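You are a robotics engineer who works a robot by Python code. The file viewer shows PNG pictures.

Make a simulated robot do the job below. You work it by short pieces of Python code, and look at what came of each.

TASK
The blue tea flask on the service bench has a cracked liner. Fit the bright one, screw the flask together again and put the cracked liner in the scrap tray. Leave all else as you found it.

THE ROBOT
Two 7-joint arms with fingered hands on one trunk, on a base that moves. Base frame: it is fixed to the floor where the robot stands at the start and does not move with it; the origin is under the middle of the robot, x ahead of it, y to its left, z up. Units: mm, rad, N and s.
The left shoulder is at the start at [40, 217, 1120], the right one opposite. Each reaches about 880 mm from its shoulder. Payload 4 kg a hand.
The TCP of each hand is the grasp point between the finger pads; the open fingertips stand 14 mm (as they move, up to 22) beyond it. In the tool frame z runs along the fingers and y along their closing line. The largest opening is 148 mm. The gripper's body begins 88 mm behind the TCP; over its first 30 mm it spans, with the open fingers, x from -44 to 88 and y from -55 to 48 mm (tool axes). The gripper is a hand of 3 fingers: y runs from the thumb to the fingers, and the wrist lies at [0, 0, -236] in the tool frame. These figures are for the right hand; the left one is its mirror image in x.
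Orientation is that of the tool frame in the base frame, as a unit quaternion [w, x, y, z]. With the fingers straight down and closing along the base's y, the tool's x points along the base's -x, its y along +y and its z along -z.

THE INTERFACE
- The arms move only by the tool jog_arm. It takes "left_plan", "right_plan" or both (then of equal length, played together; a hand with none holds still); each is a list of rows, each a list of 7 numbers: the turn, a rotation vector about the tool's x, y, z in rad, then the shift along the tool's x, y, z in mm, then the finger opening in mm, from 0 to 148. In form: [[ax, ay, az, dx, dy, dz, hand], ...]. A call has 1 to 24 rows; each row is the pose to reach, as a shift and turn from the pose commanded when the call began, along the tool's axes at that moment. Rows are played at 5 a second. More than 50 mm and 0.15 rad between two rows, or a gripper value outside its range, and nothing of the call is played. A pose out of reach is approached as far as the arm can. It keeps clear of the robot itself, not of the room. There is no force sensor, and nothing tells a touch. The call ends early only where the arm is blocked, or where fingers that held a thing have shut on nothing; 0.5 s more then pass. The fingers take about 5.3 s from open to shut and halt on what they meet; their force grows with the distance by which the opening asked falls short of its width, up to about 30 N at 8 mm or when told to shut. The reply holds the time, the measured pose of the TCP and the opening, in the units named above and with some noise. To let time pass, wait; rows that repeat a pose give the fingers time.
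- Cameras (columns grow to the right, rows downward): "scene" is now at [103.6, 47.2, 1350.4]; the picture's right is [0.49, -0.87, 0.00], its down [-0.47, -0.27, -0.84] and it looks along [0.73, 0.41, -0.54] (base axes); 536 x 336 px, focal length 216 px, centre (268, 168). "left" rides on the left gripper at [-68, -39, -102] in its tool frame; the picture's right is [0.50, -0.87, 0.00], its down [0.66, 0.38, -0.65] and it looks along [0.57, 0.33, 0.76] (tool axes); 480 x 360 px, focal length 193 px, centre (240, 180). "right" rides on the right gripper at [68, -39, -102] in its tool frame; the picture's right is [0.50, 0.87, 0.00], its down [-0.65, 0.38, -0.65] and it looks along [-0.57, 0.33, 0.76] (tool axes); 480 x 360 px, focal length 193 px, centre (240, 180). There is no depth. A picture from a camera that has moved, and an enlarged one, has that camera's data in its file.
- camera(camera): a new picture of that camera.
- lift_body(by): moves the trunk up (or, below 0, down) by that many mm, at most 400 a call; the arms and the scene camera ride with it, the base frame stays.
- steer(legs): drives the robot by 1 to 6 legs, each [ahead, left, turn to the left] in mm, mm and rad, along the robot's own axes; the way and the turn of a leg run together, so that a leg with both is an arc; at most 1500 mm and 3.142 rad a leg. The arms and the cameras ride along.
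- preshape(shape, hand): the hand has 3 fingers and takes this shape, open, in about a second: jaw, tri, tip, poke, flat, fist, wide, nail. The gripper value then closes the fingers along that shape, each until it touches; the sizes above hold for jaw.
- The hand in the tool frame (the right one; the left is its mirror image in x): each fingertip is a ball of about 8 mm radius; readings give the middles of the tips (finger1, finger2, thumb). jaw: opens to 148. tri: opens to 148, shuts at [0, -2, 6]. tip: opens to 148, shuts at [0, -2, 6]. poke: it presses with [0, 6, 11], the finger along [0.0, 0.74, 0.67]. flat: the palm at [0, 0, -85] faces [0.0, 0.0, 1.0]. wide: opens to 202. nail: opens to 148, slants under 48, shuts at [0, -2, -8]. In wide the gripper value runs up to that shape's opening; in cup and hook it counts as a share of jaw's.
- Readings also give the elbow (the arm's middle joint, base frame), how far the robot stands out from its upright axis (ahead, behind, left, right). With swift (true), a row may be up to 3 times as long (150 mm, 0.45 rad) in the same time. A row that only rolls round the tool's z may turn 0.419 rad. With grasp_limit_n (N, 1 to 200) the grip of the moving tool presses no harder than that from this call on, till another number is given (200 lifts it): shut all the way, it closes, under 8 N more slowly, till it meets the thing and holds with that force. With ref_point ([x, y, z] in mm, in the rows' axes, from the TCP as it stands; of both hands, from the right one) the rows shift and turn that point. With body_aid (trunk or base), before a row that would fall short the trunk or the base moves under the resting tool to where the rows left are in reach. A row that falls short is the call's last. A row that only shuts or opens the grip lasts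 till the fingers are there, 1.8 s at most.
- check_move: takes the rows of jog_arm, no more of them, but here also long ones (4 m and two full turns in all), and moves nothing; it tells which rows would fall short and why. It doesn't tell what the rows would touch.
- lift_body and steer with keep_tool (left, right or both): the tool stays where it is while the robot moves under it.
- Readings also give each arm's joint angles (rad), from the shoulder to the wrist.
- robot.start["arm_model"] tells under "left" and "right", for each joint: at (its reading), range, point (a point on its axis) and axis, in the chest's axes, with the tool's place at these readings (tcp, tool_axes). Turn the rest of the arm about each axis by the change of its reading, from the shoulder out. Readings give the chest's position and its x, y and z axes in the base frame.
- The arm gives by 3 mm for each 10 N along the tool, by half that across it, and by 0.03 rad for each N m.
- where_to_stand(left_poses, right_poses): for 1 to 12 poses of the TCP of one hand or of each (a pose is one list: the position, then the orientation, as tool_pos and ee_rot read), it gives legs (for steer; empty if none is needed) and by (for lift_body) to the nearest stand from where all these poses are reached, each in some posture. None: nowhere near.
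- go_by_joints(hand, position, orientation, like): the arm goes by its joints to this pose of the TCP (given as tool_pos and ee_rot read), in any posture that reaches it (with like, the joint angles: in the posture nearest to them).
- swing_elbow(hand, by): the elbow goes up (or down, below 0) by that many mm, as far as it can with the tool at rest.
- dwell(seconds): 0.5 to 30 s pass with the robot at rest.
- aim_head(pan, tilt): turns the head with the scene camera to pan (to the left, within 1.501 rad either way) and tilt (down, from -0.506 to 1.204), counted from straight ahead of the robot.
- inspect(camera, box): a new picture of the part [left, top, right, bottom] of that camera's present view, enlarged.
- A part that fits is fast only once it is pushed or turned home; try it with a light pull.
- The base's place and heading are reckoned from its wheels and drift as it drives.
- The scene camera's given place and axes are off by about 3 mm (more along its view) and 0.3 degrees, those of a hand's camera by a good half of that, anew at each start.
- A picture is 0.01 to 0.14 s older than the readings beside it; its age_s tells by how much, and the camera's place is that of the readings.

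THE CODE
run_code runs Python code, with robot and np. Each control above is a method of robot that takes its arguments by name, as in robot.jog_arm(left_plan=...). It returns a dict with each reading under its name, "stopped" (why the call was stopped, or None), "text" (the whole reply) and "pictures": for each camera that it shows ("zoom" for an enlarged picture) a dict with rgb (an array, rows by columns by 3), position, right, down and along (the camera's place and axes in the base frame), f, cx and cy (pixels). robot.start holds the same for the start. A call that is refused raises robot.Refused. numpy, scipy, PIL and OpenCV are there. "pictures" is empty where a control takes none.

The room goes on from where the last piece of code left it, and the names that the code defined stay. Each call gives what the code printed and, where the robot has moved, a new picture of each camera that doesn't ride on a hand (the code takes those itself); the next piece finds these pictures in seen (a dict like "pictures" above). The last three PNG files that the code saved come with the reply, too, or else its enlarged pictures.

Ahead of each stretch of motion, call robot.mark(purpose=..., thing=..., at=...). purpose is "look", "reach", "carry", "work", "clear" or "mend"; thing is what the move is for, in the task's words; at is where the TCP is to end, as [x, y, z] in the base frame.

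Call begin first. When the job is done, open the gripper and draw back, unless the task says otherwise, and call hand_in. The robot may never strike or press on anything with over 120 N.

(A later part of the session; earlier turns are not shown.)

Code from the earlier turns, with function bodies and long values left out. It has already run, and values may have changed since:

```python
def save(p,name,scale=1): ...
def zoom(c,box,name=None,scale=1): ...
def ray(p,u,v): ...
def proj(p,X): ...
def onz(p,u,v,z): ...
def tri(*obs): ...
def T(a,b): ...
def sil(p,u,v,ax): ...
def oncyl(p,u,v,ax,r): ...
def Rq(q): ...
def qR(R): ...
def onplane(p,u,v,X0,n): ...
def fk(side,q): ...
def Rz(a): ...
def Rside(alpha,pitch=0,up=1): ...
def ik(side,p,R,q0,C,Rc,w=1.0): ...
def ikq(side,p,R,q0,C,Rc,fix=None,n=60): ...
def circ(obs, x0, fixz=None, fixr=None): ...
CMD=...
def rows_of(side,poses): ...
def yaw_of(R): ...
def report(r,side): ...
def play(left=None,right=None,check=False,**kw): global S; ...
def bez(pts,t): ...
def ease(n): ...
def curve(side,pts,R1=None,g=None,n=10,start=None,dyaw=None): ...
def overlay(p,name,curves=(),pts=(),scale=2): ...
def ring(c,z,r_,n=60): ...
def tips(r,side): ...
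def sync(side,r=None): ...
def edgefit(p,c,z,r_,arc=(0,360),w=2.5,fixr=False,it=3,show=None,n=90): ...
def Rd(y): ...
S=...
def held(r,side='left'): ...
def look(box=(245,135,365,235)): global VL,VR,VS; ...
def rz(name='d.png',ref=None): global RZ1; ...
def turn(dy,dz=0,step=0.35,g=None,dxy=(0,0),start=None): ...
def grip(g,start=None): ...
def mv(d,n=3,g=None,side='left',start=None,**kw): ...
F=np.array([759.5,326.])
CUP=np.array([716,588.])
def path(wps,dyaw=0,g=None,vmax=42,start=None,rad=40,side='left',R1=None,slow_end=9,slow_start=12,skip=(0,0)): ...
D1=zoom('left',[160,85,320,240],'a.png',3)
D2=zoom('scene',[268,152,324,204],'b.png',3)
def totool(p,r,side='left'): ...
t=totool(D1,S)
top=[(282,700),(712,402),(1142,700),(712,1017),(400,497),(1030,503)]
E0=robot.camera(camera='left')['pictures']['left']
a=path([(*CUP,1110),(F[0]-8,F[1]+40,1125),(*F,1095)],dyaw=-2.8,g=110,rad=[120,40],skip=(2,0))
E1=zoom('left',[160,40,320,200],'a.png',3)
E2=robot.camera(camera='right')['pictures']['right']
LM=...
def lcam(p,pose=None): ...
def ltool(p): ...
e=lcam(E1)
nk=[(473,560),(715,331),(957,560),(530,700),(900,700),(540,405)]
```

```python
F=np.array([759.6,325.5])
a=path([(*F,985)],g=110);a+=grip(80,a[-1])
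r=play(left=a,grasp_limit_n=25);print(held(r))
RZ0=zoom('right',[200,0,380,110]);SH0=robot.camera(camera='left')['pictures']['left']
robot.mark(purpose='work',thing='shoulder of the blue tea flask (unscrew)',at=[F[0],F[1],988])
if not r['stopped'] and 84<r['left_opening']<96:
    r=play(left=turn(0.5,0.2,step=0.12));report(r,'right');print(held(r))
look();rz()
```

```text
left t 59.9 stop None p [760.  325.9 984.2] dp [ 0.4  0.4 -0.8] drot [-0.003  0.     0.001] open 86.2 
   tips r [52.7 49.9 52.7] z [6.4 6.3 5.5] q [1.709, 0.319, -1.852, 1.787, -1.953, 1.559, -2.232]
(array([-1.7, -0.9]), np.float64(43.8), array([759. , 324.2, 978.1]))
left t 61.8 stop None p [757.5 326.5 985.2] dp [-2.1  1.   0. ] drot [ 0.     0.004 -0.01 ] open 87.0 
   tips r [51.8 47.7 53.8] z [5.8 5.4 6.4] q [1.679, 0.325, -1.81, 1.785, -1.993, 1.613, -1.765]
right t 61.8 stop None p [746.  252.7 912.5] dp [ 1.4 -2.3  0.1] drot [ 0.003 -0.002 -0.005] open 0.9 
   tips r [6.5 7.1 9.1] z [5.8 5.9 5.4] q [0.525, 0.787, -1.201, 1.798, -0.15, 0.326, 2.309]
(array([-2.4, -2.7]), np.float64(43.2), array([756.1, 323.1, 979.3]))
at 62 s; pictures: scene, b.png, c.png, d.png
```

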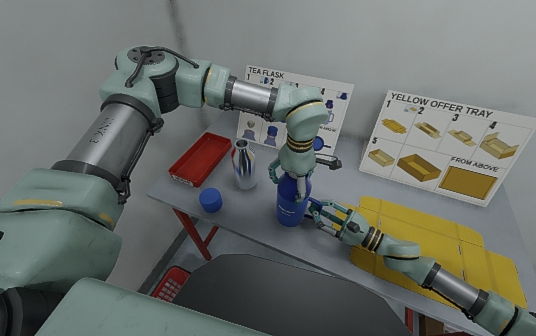

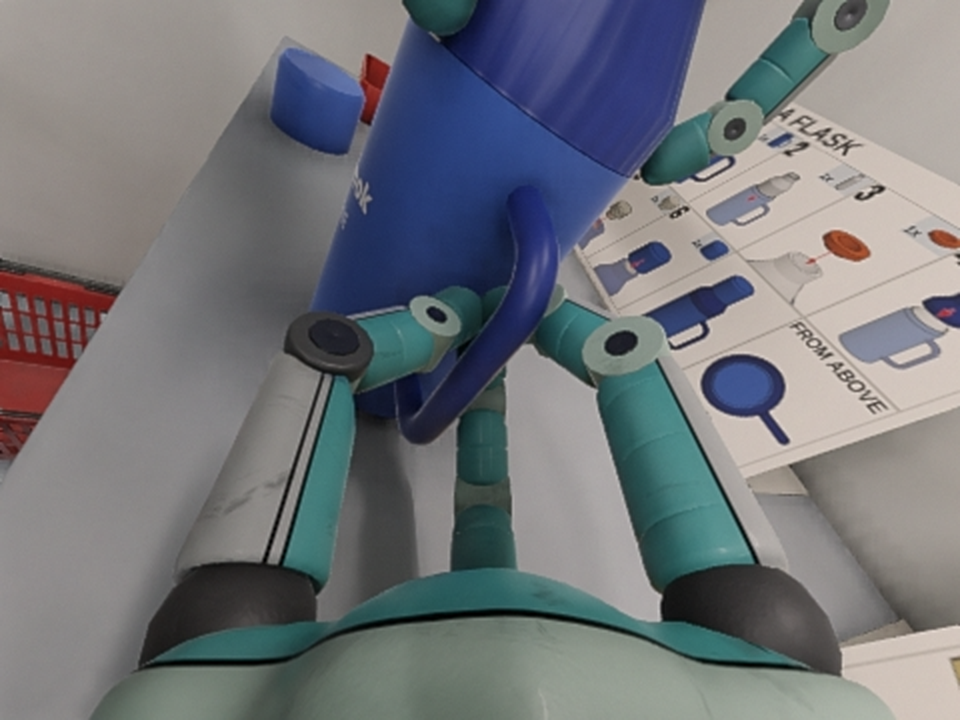

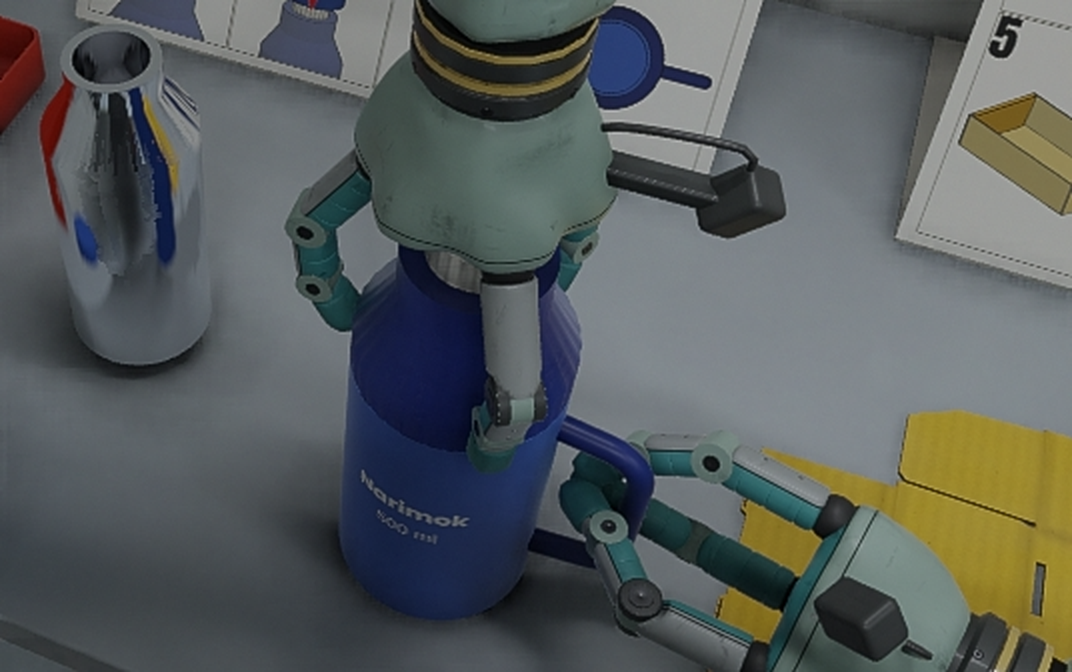

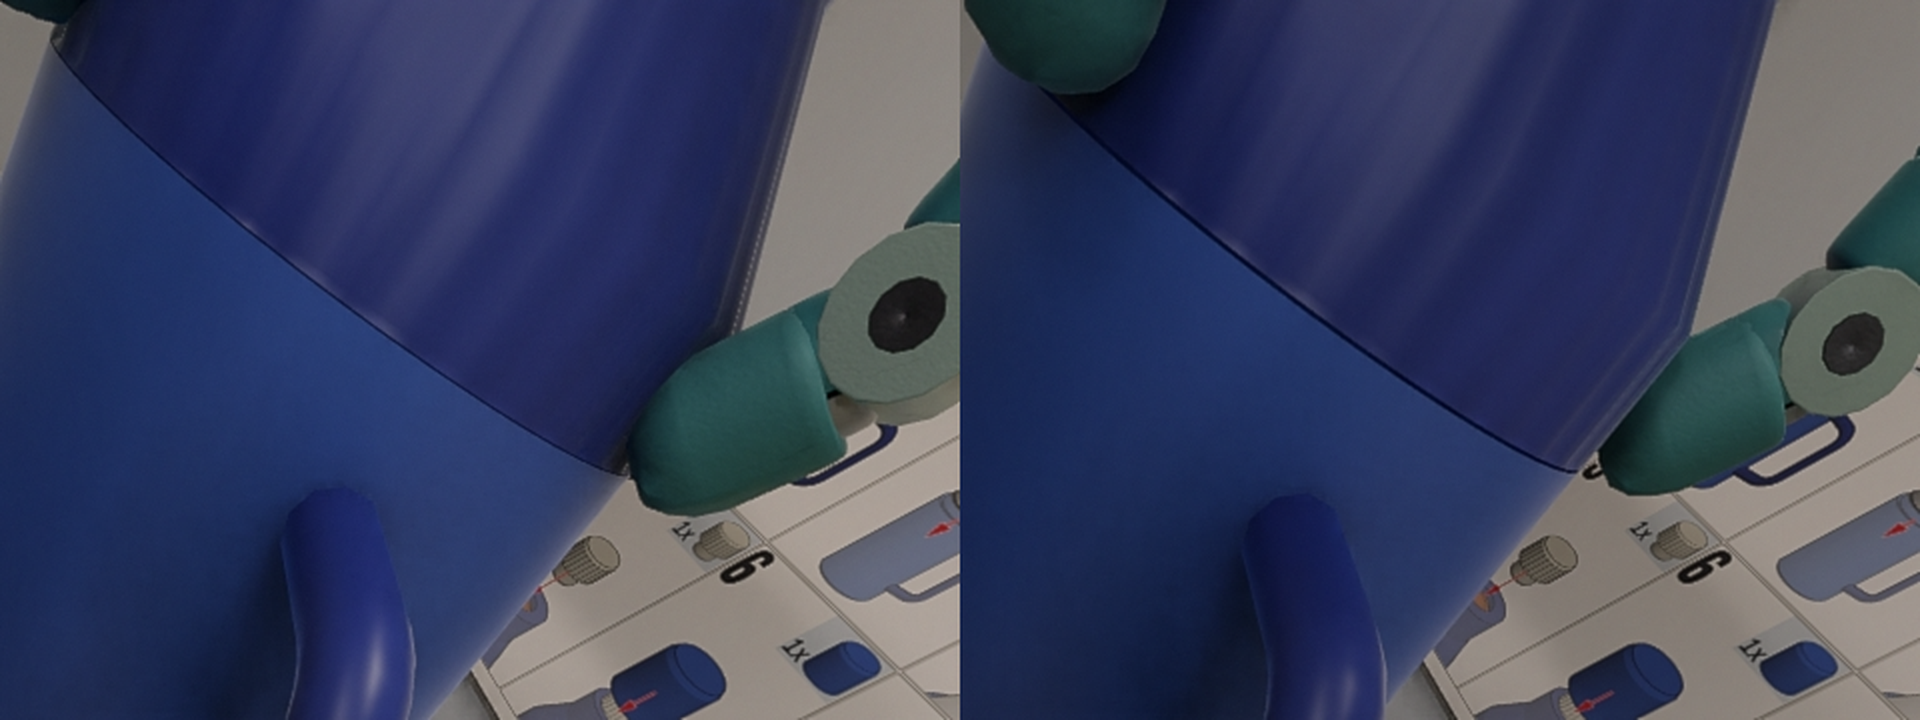

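```python
def turn(dy,dz=0,step=0.35,g=None,dxy=(0,0),start=None,off=(0,0)):
    p0,R0,g0=start or CMD['left'];n=2;o=R0@np.r_[off,0]
    while np.max(np.diff(np.r_[0,ease(n)]))*abs(dy)>step:n+=1
    return [(p0+o-Rz(dy*e)@o+np.r_[dxy,dz]*e,Rz(dy*e)@R0,g0 if g is None else g) for e in ease(n)]
try:
    r=play(left=turn(4.7,2.8,step=0.33,off=(-1.7,-1.7),dxy=(0.3,1.0)));report(r,'right');print(held(r))
    look();rz()
except robot.Refused as e: print(e)
```

```text
left t 65.7 stop None p [760.5 323.9 988.3] dp [-0.9  0.5  0.3] drot [ 0.  0. -0.] open 86.3 
   tips r [52.8 47.7 52. ] z [5.7 4.9 5.9] q [1.332, 0.316, -1.323, 1.773, -2.559, 2.227, 2.599]
right t 65.7 stop None p [746.8 253.7 913.6] dp [ 2.2 -1.3  1.2] drot [0. 0. 0.] open 0.0 
   tips r [8.2 7.1 9.2] z [6.4 5.9 6.2] q [0.524, 0.789, -1.199, 1.799, -0.15, 0.326, 2.309]
(array([-2.9, -1.2]), np.float64(42.9), array([757.3, 323.7, 982.8]))
at 66 s; pictures: scene, b.png, c.png, d.png
```

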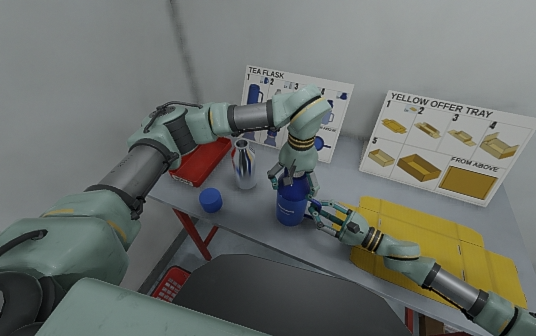

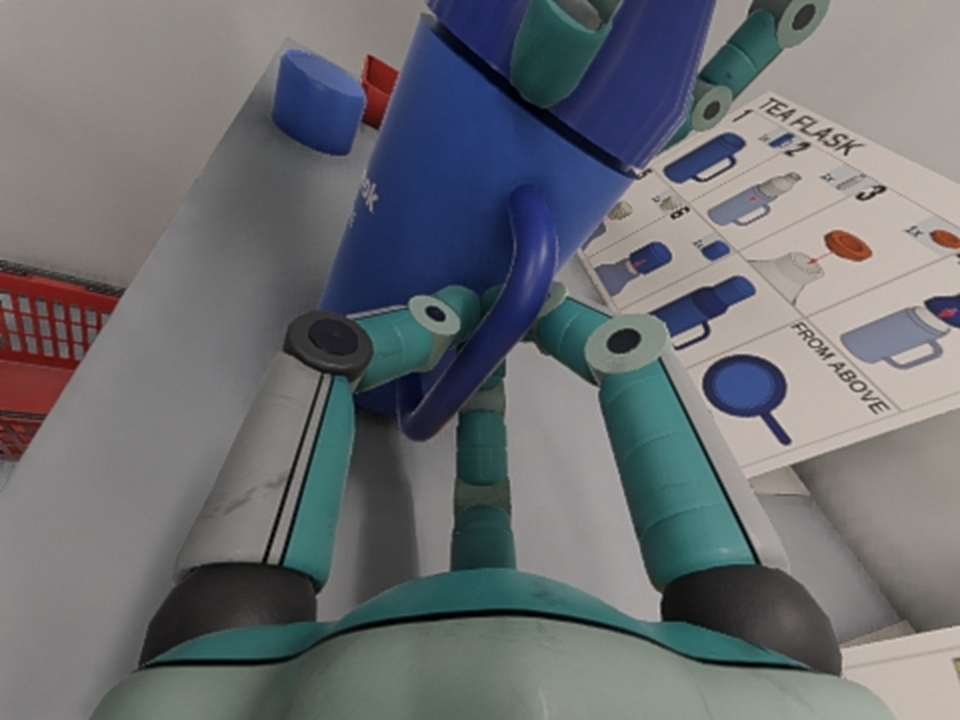

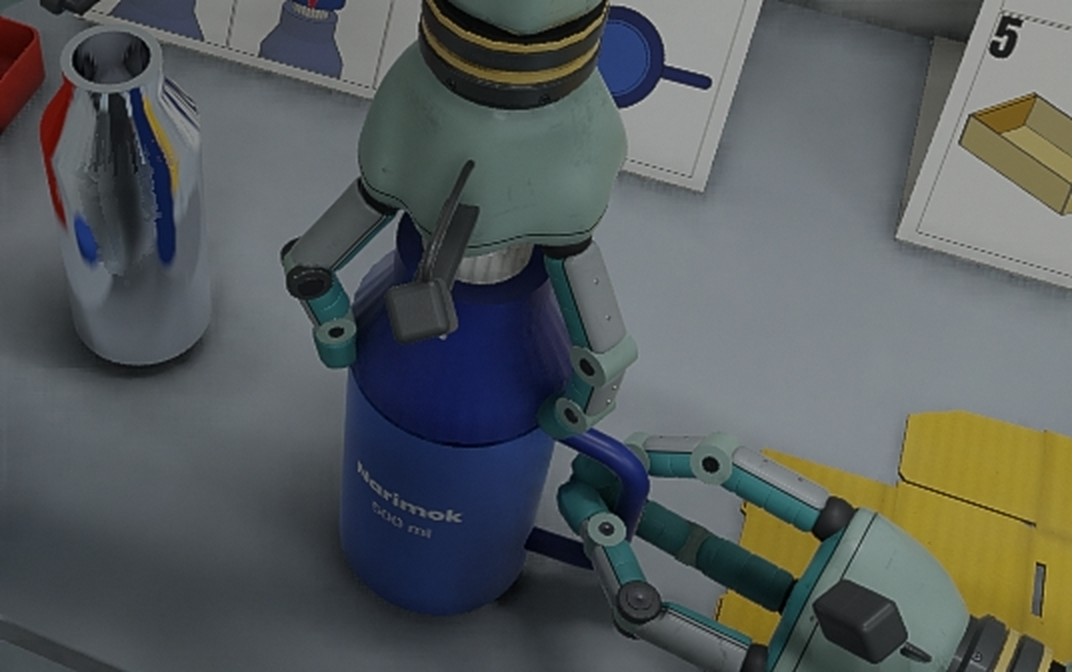

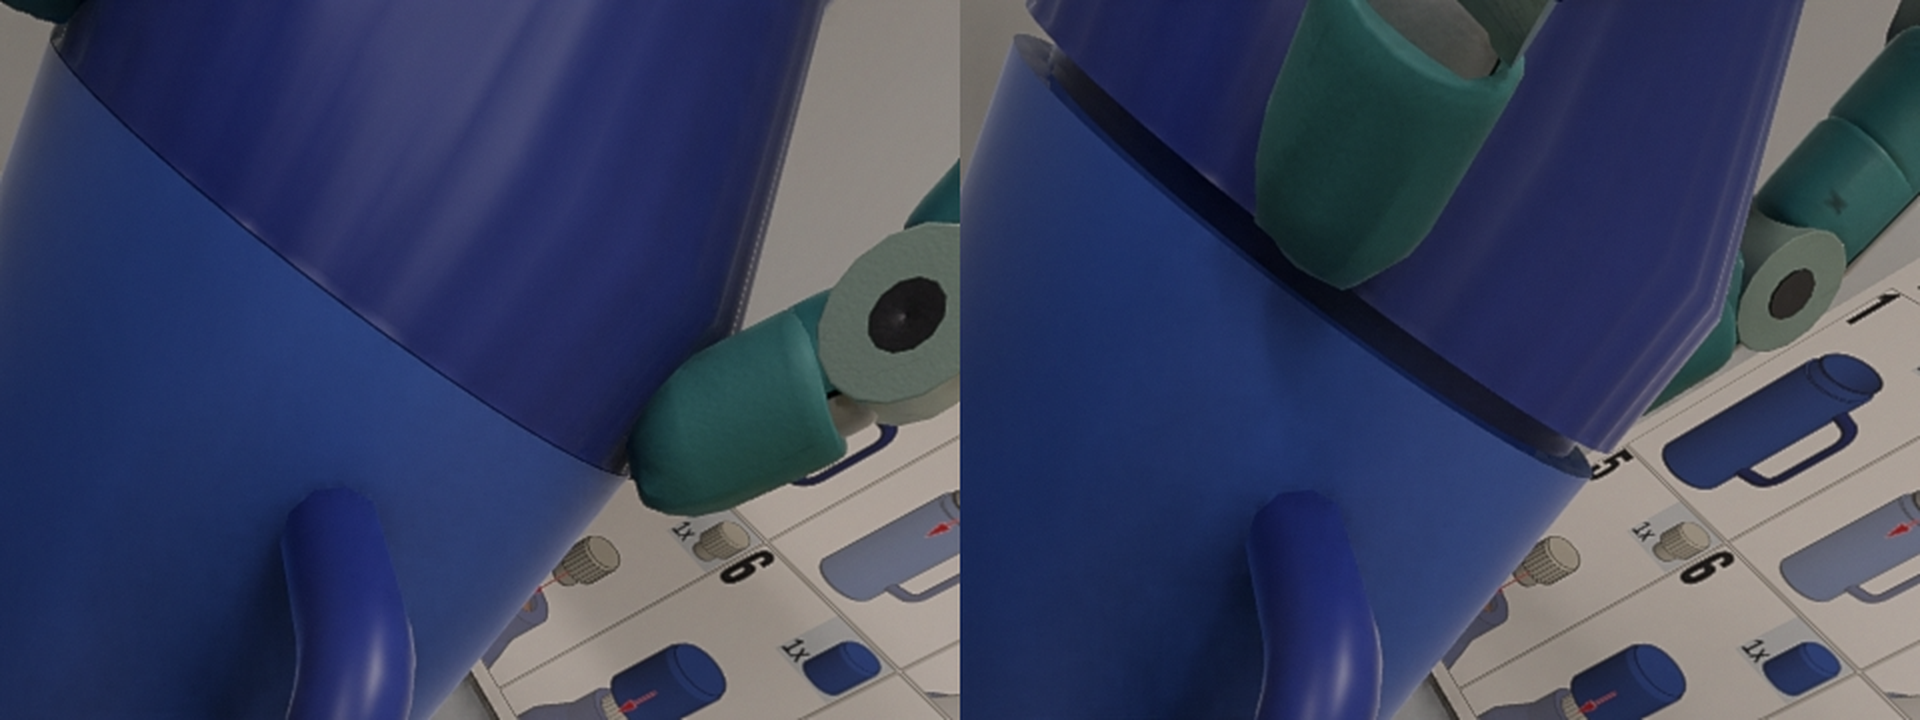

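```python
def seam_center(p,z,r_=46.2):
    t=ltool(p);c,rr_,q=edgefit(t,(0,0),z,r_,arc=(170,250),w=4,fixr=True);return c,q
F=np.array([758.8,324.4])
a=grip(104);a+=turn(-5.25,0,step=0.41,start=a[-1],dxy=F-CMD['left'][0][:2]);a+=grip(80,a[-1])
r=play(left=a,grasp_limit_n=20);print(held(r));o=held(r)[0]
if not r['stopped'] and 84<r['left_opening']<96:
    a=turn(5.25,3.3,step=0.37,off=o*0.8);a+=mv([0,0,6],2,start=a[-1])
    r=play(left=a);report(r,'right');print(held(r))
look();rz()
```

```text
left t 71.0 stop None p [758.6 324.  988.6] dp [-0.2 -0.4  0.6] drot [ 0.001 -0.001 -0.001] open 87.3 
   tips r [50.9 50.8 53.2] z [6.1 5.4 6.3] q [1.803, 0.288, -1.962, 1.787, -1.829, 1.436, -2.25]
(array([-0. , -1.6]), np.float64(43.6), array([757.1, 324.1, 982.7]))
left t 75.0 stop None p [757.8 322.7 997.5] dp [-0.3 -0.7  0.2] drot [ 0.004  0.001 -0.002] open 87.1 
   tips r [49.8 49.5 53.2] z [5.7 6.1 6.3] q [1.354, 0.316, -1.332, 1.787, -2.536, 2.225, 2.618]
right t 75.0 stop None p [746.7 253.6 913.6] dp [ 2.1 -1.4  1.2] drot [ 0.002  0.002 -0.   ] open 0.8 
   tips r [8.2 7.  8.3] z [6.4 5.5 5.9] q [0.518, 0.785, -1.197, 1.792, -0.152, 0.332, 2.304]
(array([-0.2, -2.4]), np.float64(42.8), array([756.6, 324.8, 991.5]))
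at 75 s; pictures: scene, b.png, c.png, d.png
```

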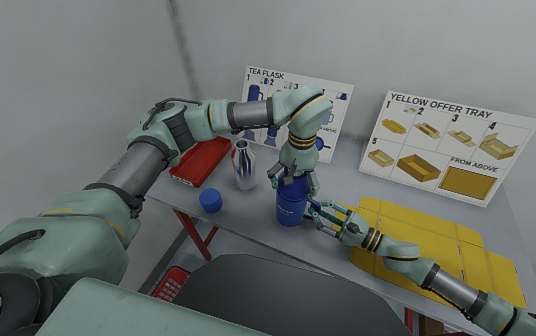

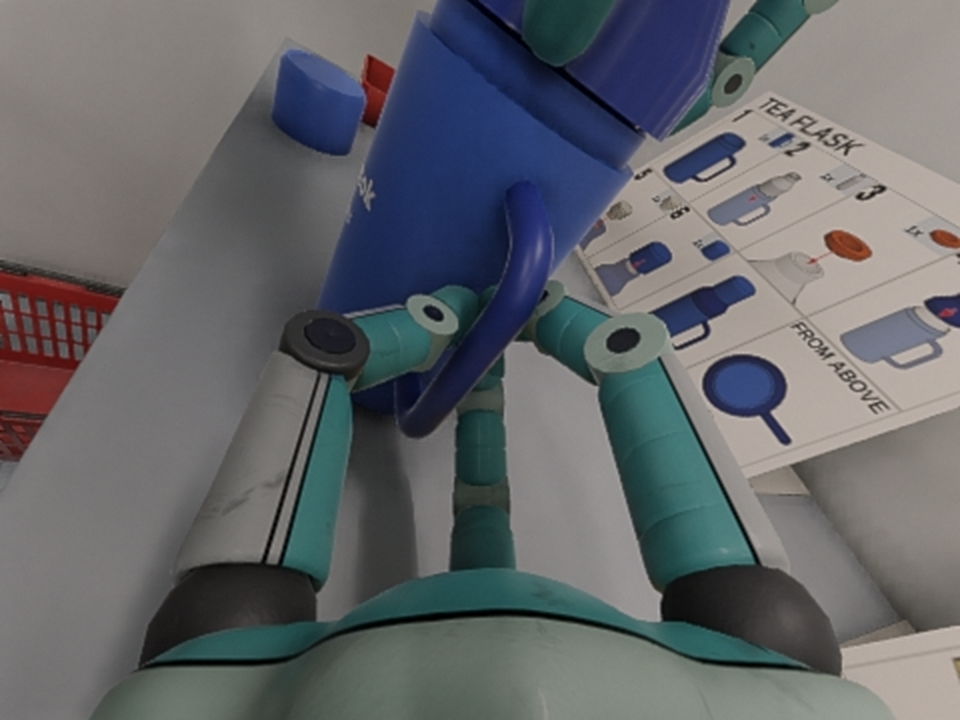

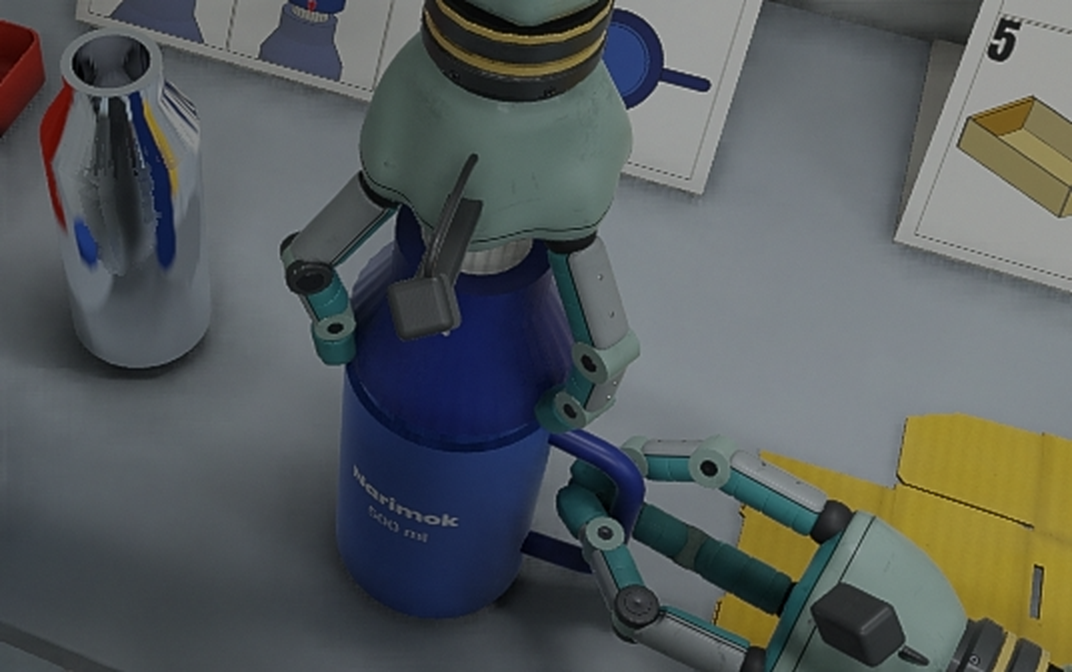

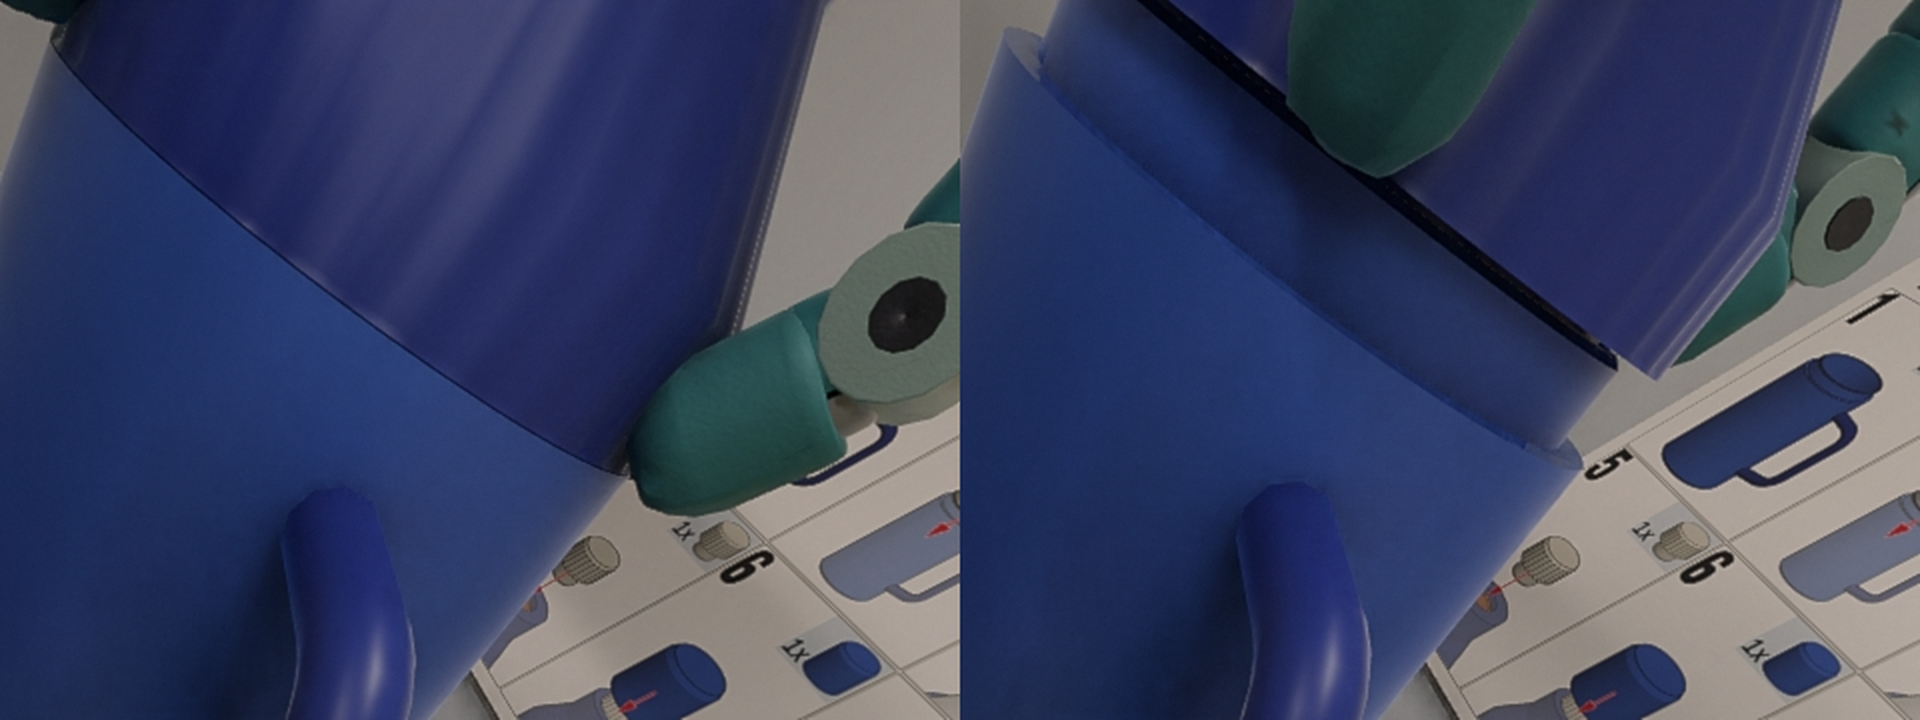

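```python
SHP=np.array([703,456.])
robot.mark(purpose='carry',thing='shoulder of the blue tea flask',at=[703,456,837])
p0=CMD['left'][0]
a=path([(p0[0],p0[1],1085),(725,405,1075)],dyaw=-0.45,rad=25,skip=(3,0),slow_start=6,slow_end=15);print(len(a))
r=play(left=a);print(held(r))
look((225,125,345,225))
```

```text
8
left t 77.1 stop None p [ 725.4  405.3 1076.2] dp [0.4 0.3 1.2] drot [-0.002 -0.004  0.002] open 87.1 
   tips r [49.8 49.5 53.2] z [5.7 6.1 6.3] q [1.538, 0.562, -1.323, 2.004, -2.307, 2.241, 2.18]
(array([-0.2, -2.4]), np.float64(42.8), array([ 725.2,  407.6, 1070.2]))
at 77 s; pictures: scene, a.png, b.png, c.png
```

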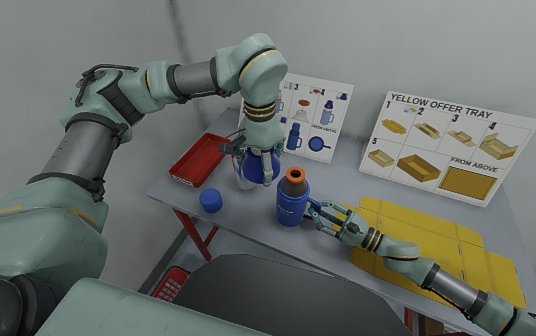

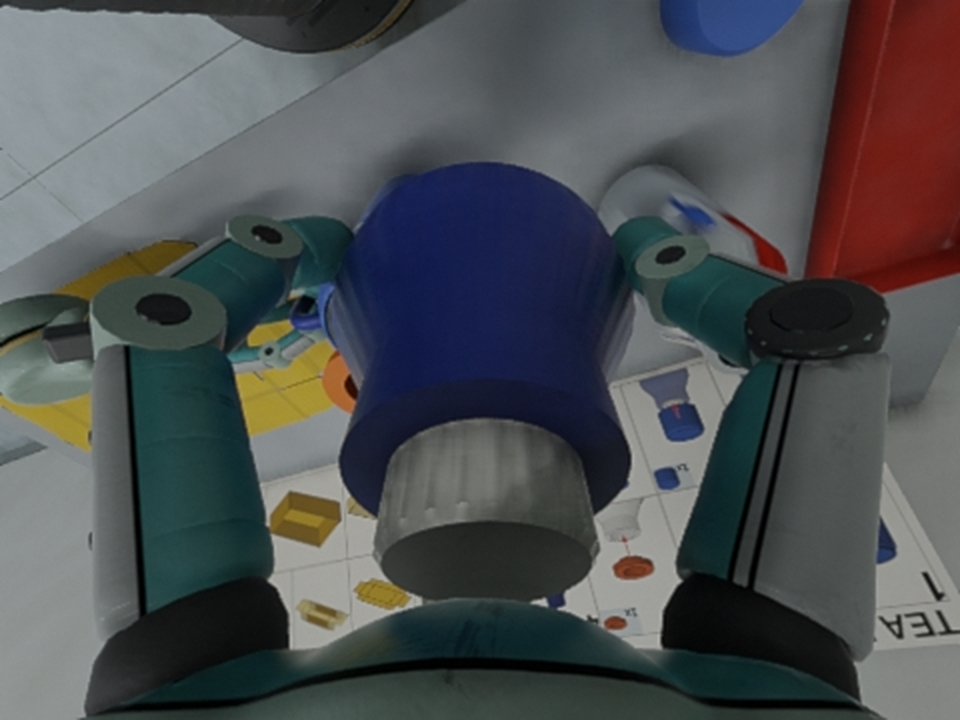

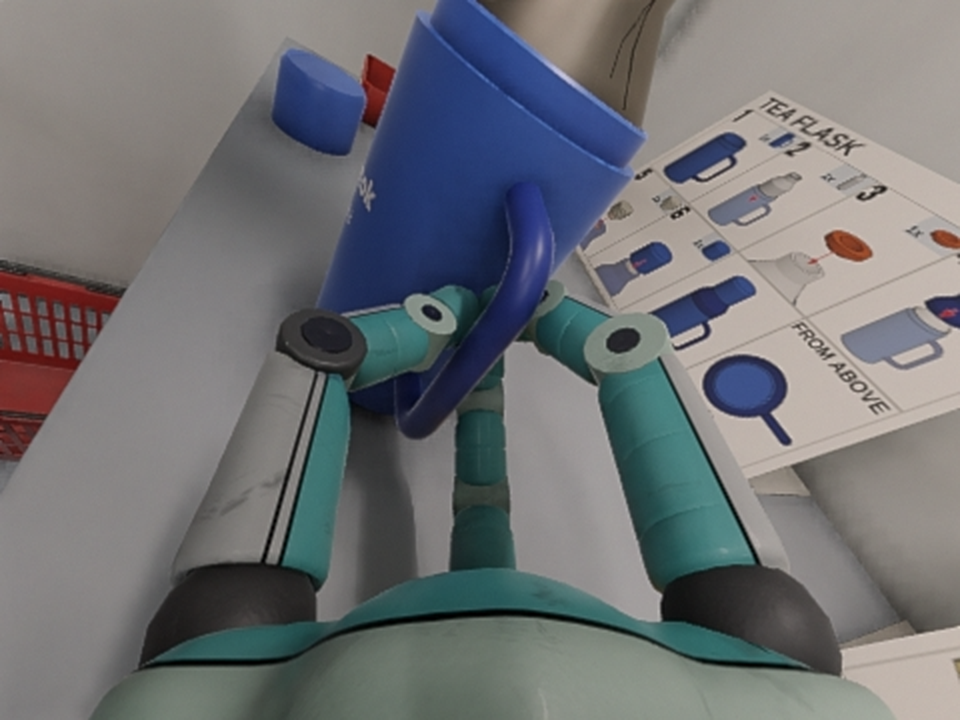

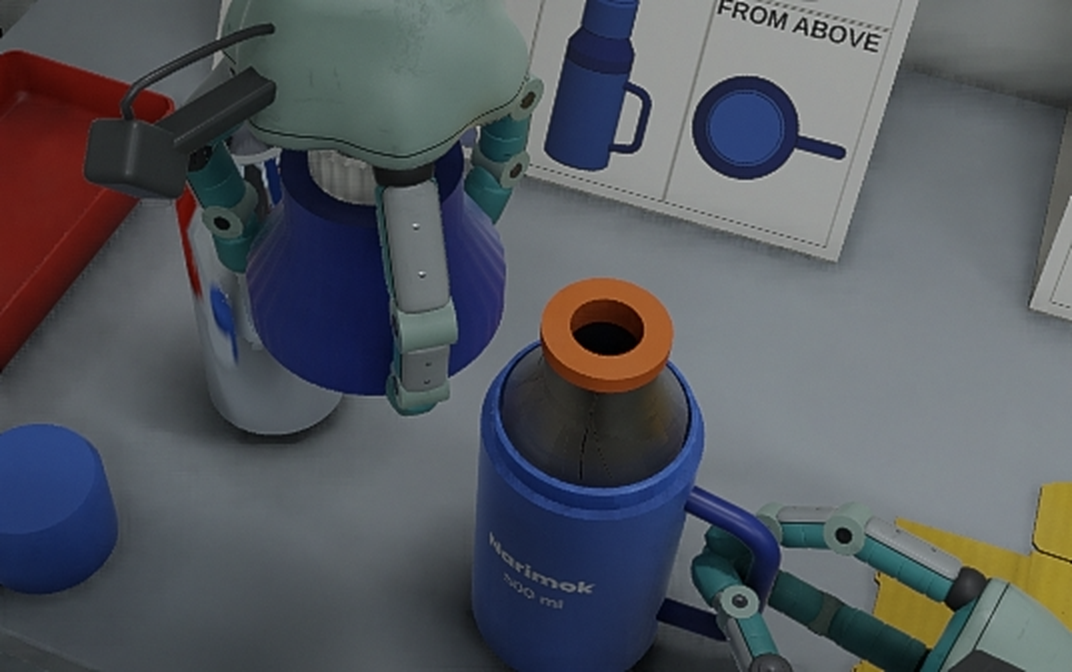

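```python
SHV=VL
a=path([(*SHP,1060),(*SHP,837.3)],rad=50,slow_end=6);print(len(a))
r=play(left=a);print(held(r))
G0=robot.camera(camera='left')['pictures']['left'];save(G0,'a.png',2)
G1=zoom('scene',[270,160,318,204],'b.png',3)
G2=zoom('right',[100,20,200,140],'c.png',2)
```

```text
11
left t 80.5 stop None p [703.7 455.2 836.7] dp [ 0.7 -0.8 -0.6] drot [-0.002  0.002  0.002] open 87.1 
   tips r [49.8 49.5 53.2] z [5.7 6.1 6.3] q [1.037, 0.695, -1.454, 1.967, -2.613, 1.831, 2.222]
(array([-0.2, -2.4]), np.float64(42.8), array([703.5, 457.5, 830.7]))
at 80 s; pictures: scene, a.png, b.png, c.png
```

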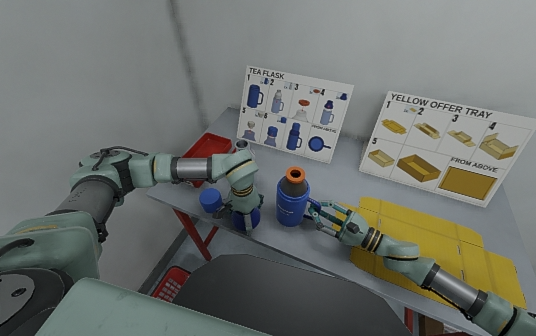

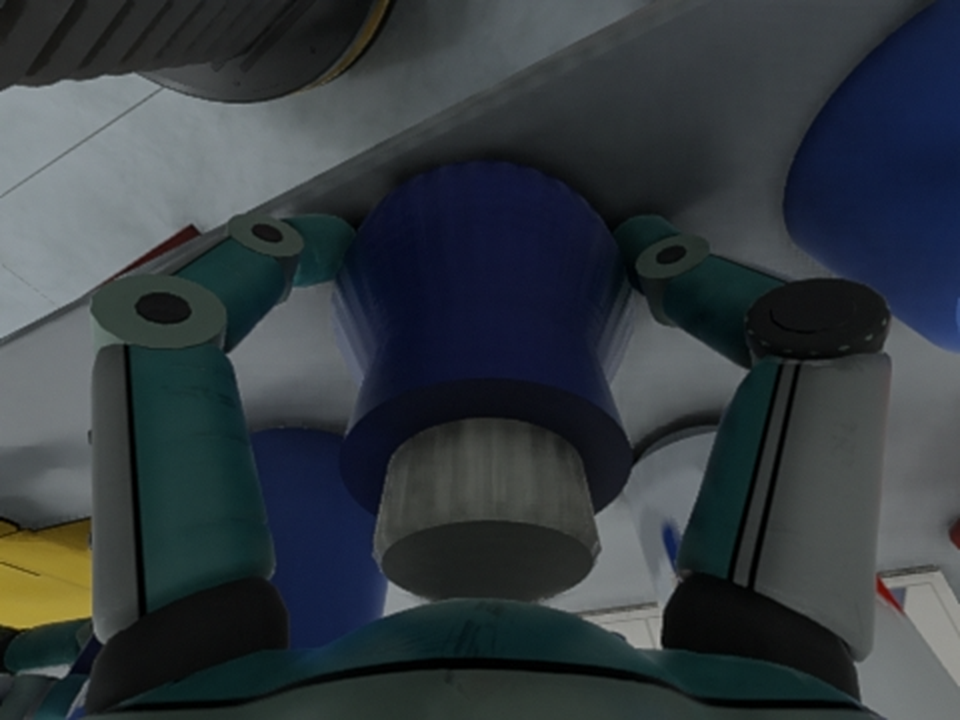

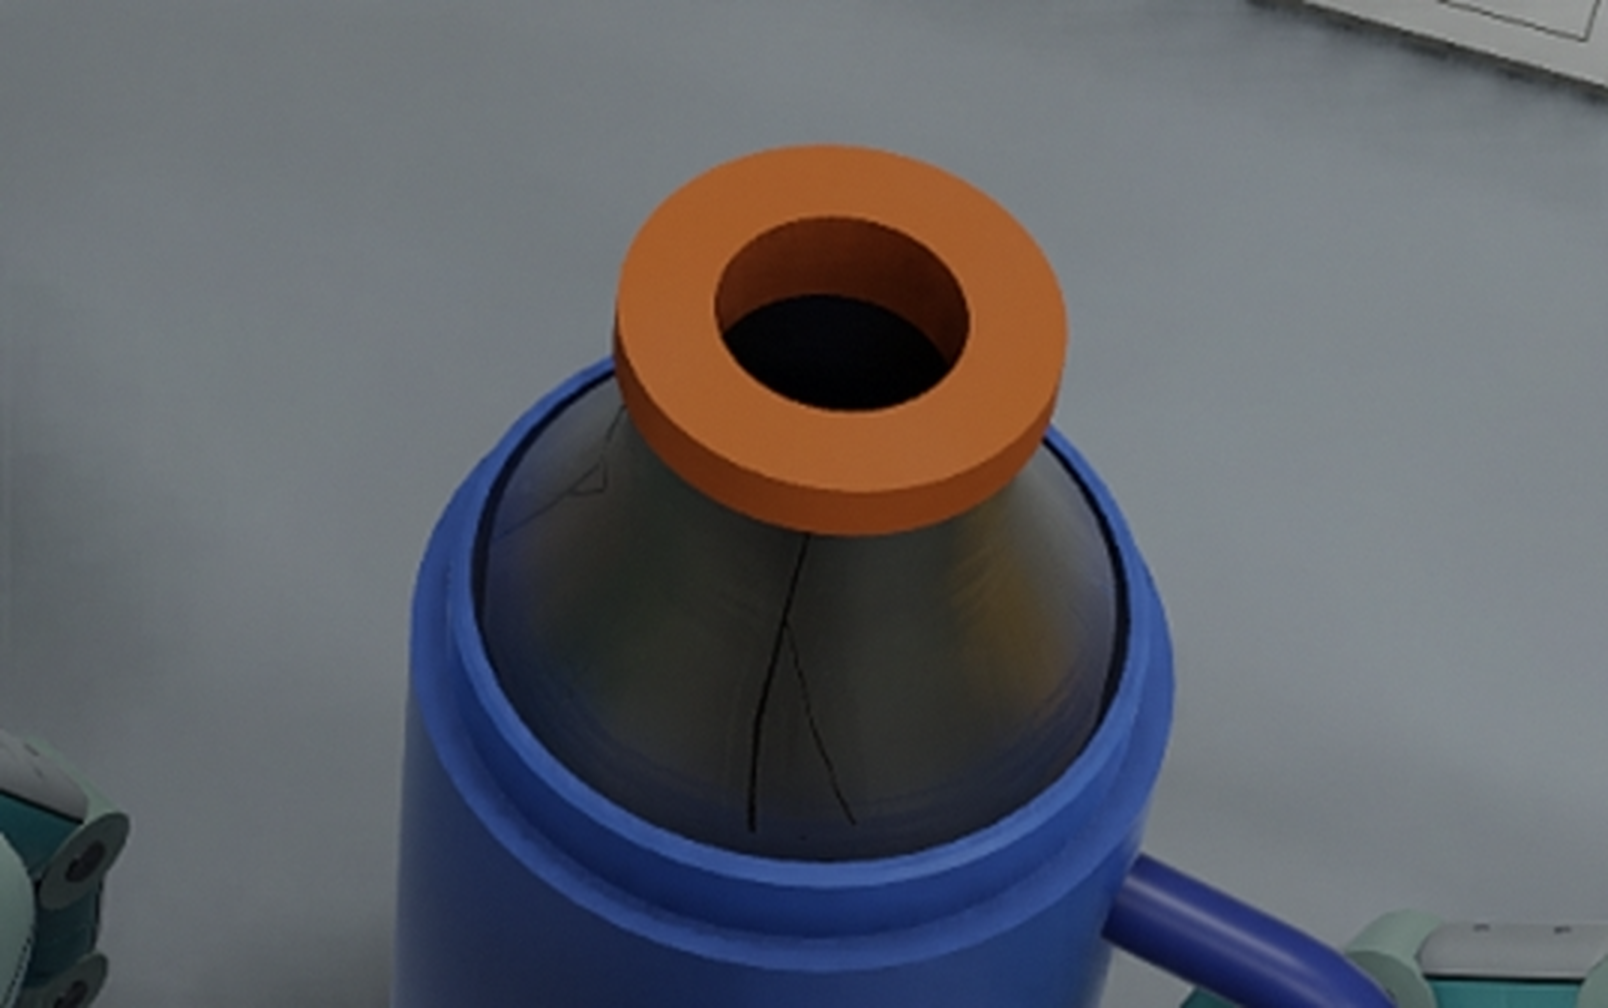

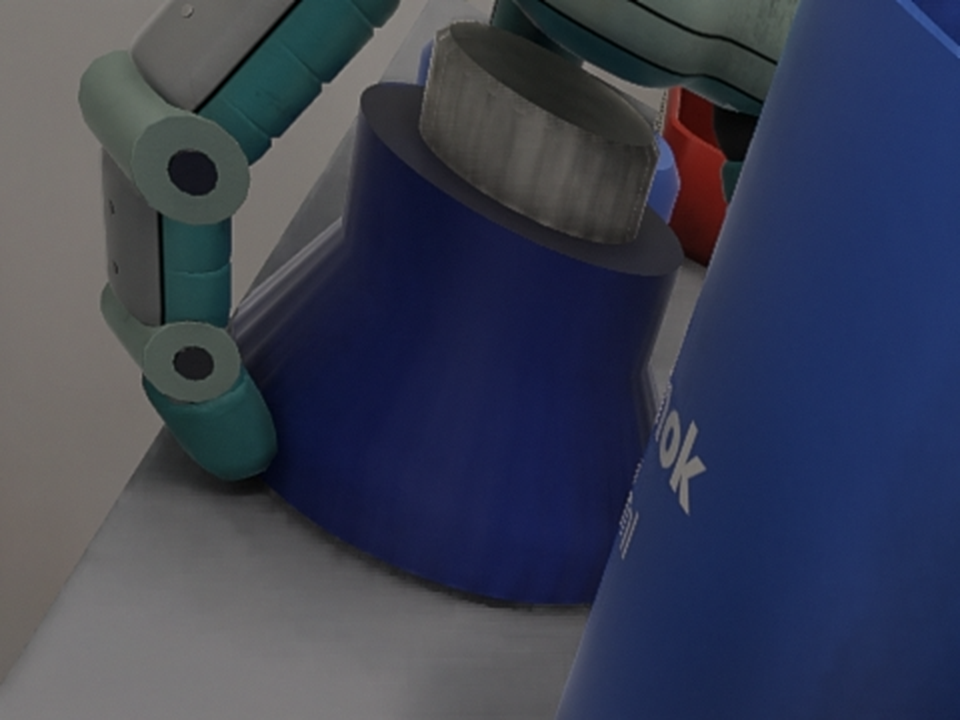

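```python
for z in (1025,1030,1035): print(circ([(G1,[(618,305),(828,144),(1067,330),(860,491)],3)],[758,324,z,25],fixz=z),circ([(G1,[(714,305),(835,216),(970,320),(850,410)],3)],[758,324,z,14],fixz=z))
for z in (1020,1025): print('low',circ([(G1,[(620,385),(720,502),(855,535),(990,500),(1050,420)],3)],[758,324,z,25],fixz=z))
for z in (978,982): print('lip in',circ([(G1,[(471,575),(600,378),(1060,452),(1131,620),(825,861),(600,785)],3)],[758,324,z,25],fixz=z))
robot.mark(purpose='clear',thing='shoulder of the blue tea flask',at=[703,456,950])
r=play(left=grip(106));G3=robot.camera(camera='left')['pictures']['left'];save(G3,'b.png',2);SHpose=list(CMD['left'])
robot.mark(purpose='reach',thing='sealing ring on the cracked liner',at=[758,325,1034])
a=path([(*SHP,1085),(758,325,1095),(758,325,1062)],rad=[70,25]);a=[(p,R,106 if p[2]<935 else 70) for p,R,g in a];print(len(a))
r=play(left=a)
G4=zoom('left',[160,50,320,210],'a.png',3)
G5=robot.camera(camera='left')['pictures']['left'];save(G5,'c.png',2)
```

```text
(array([ 765. ,  325.2, 1025. ,   25.6]), 0.09) (array([ 765.2,  325.3, 1025. ,   14.5]), 0.09)
(array([ 760.8,  324.8, 1030. ,   25.3]), 0.09) (array([ 761. ,  324.9, 1030. ,   14.3]), 0.09)
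(array([ 756.6,  324.4, 1035. ,   25. ]), 0.09) (array([ 756.8,  324.5, 1035. ,   14.1]), 0.08)
low (array([ 762.1,  324.8, 1020. ,   25.2]), 0.24)
low (array([ 758. ,  324.4, 1025. ,   24.9]), 0.24)
lip in (array([761.2, 324.9, 978. ,  39.4]), 0.54)
lip in (array([758.2, 324.6, 982. ,  39.1]), 0.54)
left t 81.8 stop None p [703.6 455.7 836.5] dp [ 0.6 -0.3 -0.8] drot [-0.002  0.002  0.002] open 105.2 
   tips r [60.  61.1 60.8] z [6.7 6.6 6. ] q [1.037, 0.696, -1.454, 1.967, -2.615, 1.831, 2.222]
13
left t 85.7 stop None p [ 757.9  325.7 1061.2] dp [-0.1  0.7 -0.8] drot [-0.     0.002  0.002] open 71.0 
   tips r [42.  42.5 42.9] z [6.1 6.2 4.8] q [1.529, 0.328, -1.361, 1.782, -2.356, 2.211, 2.204]
at 86 s; pictures: scene, b.png, a.png, c.png
```

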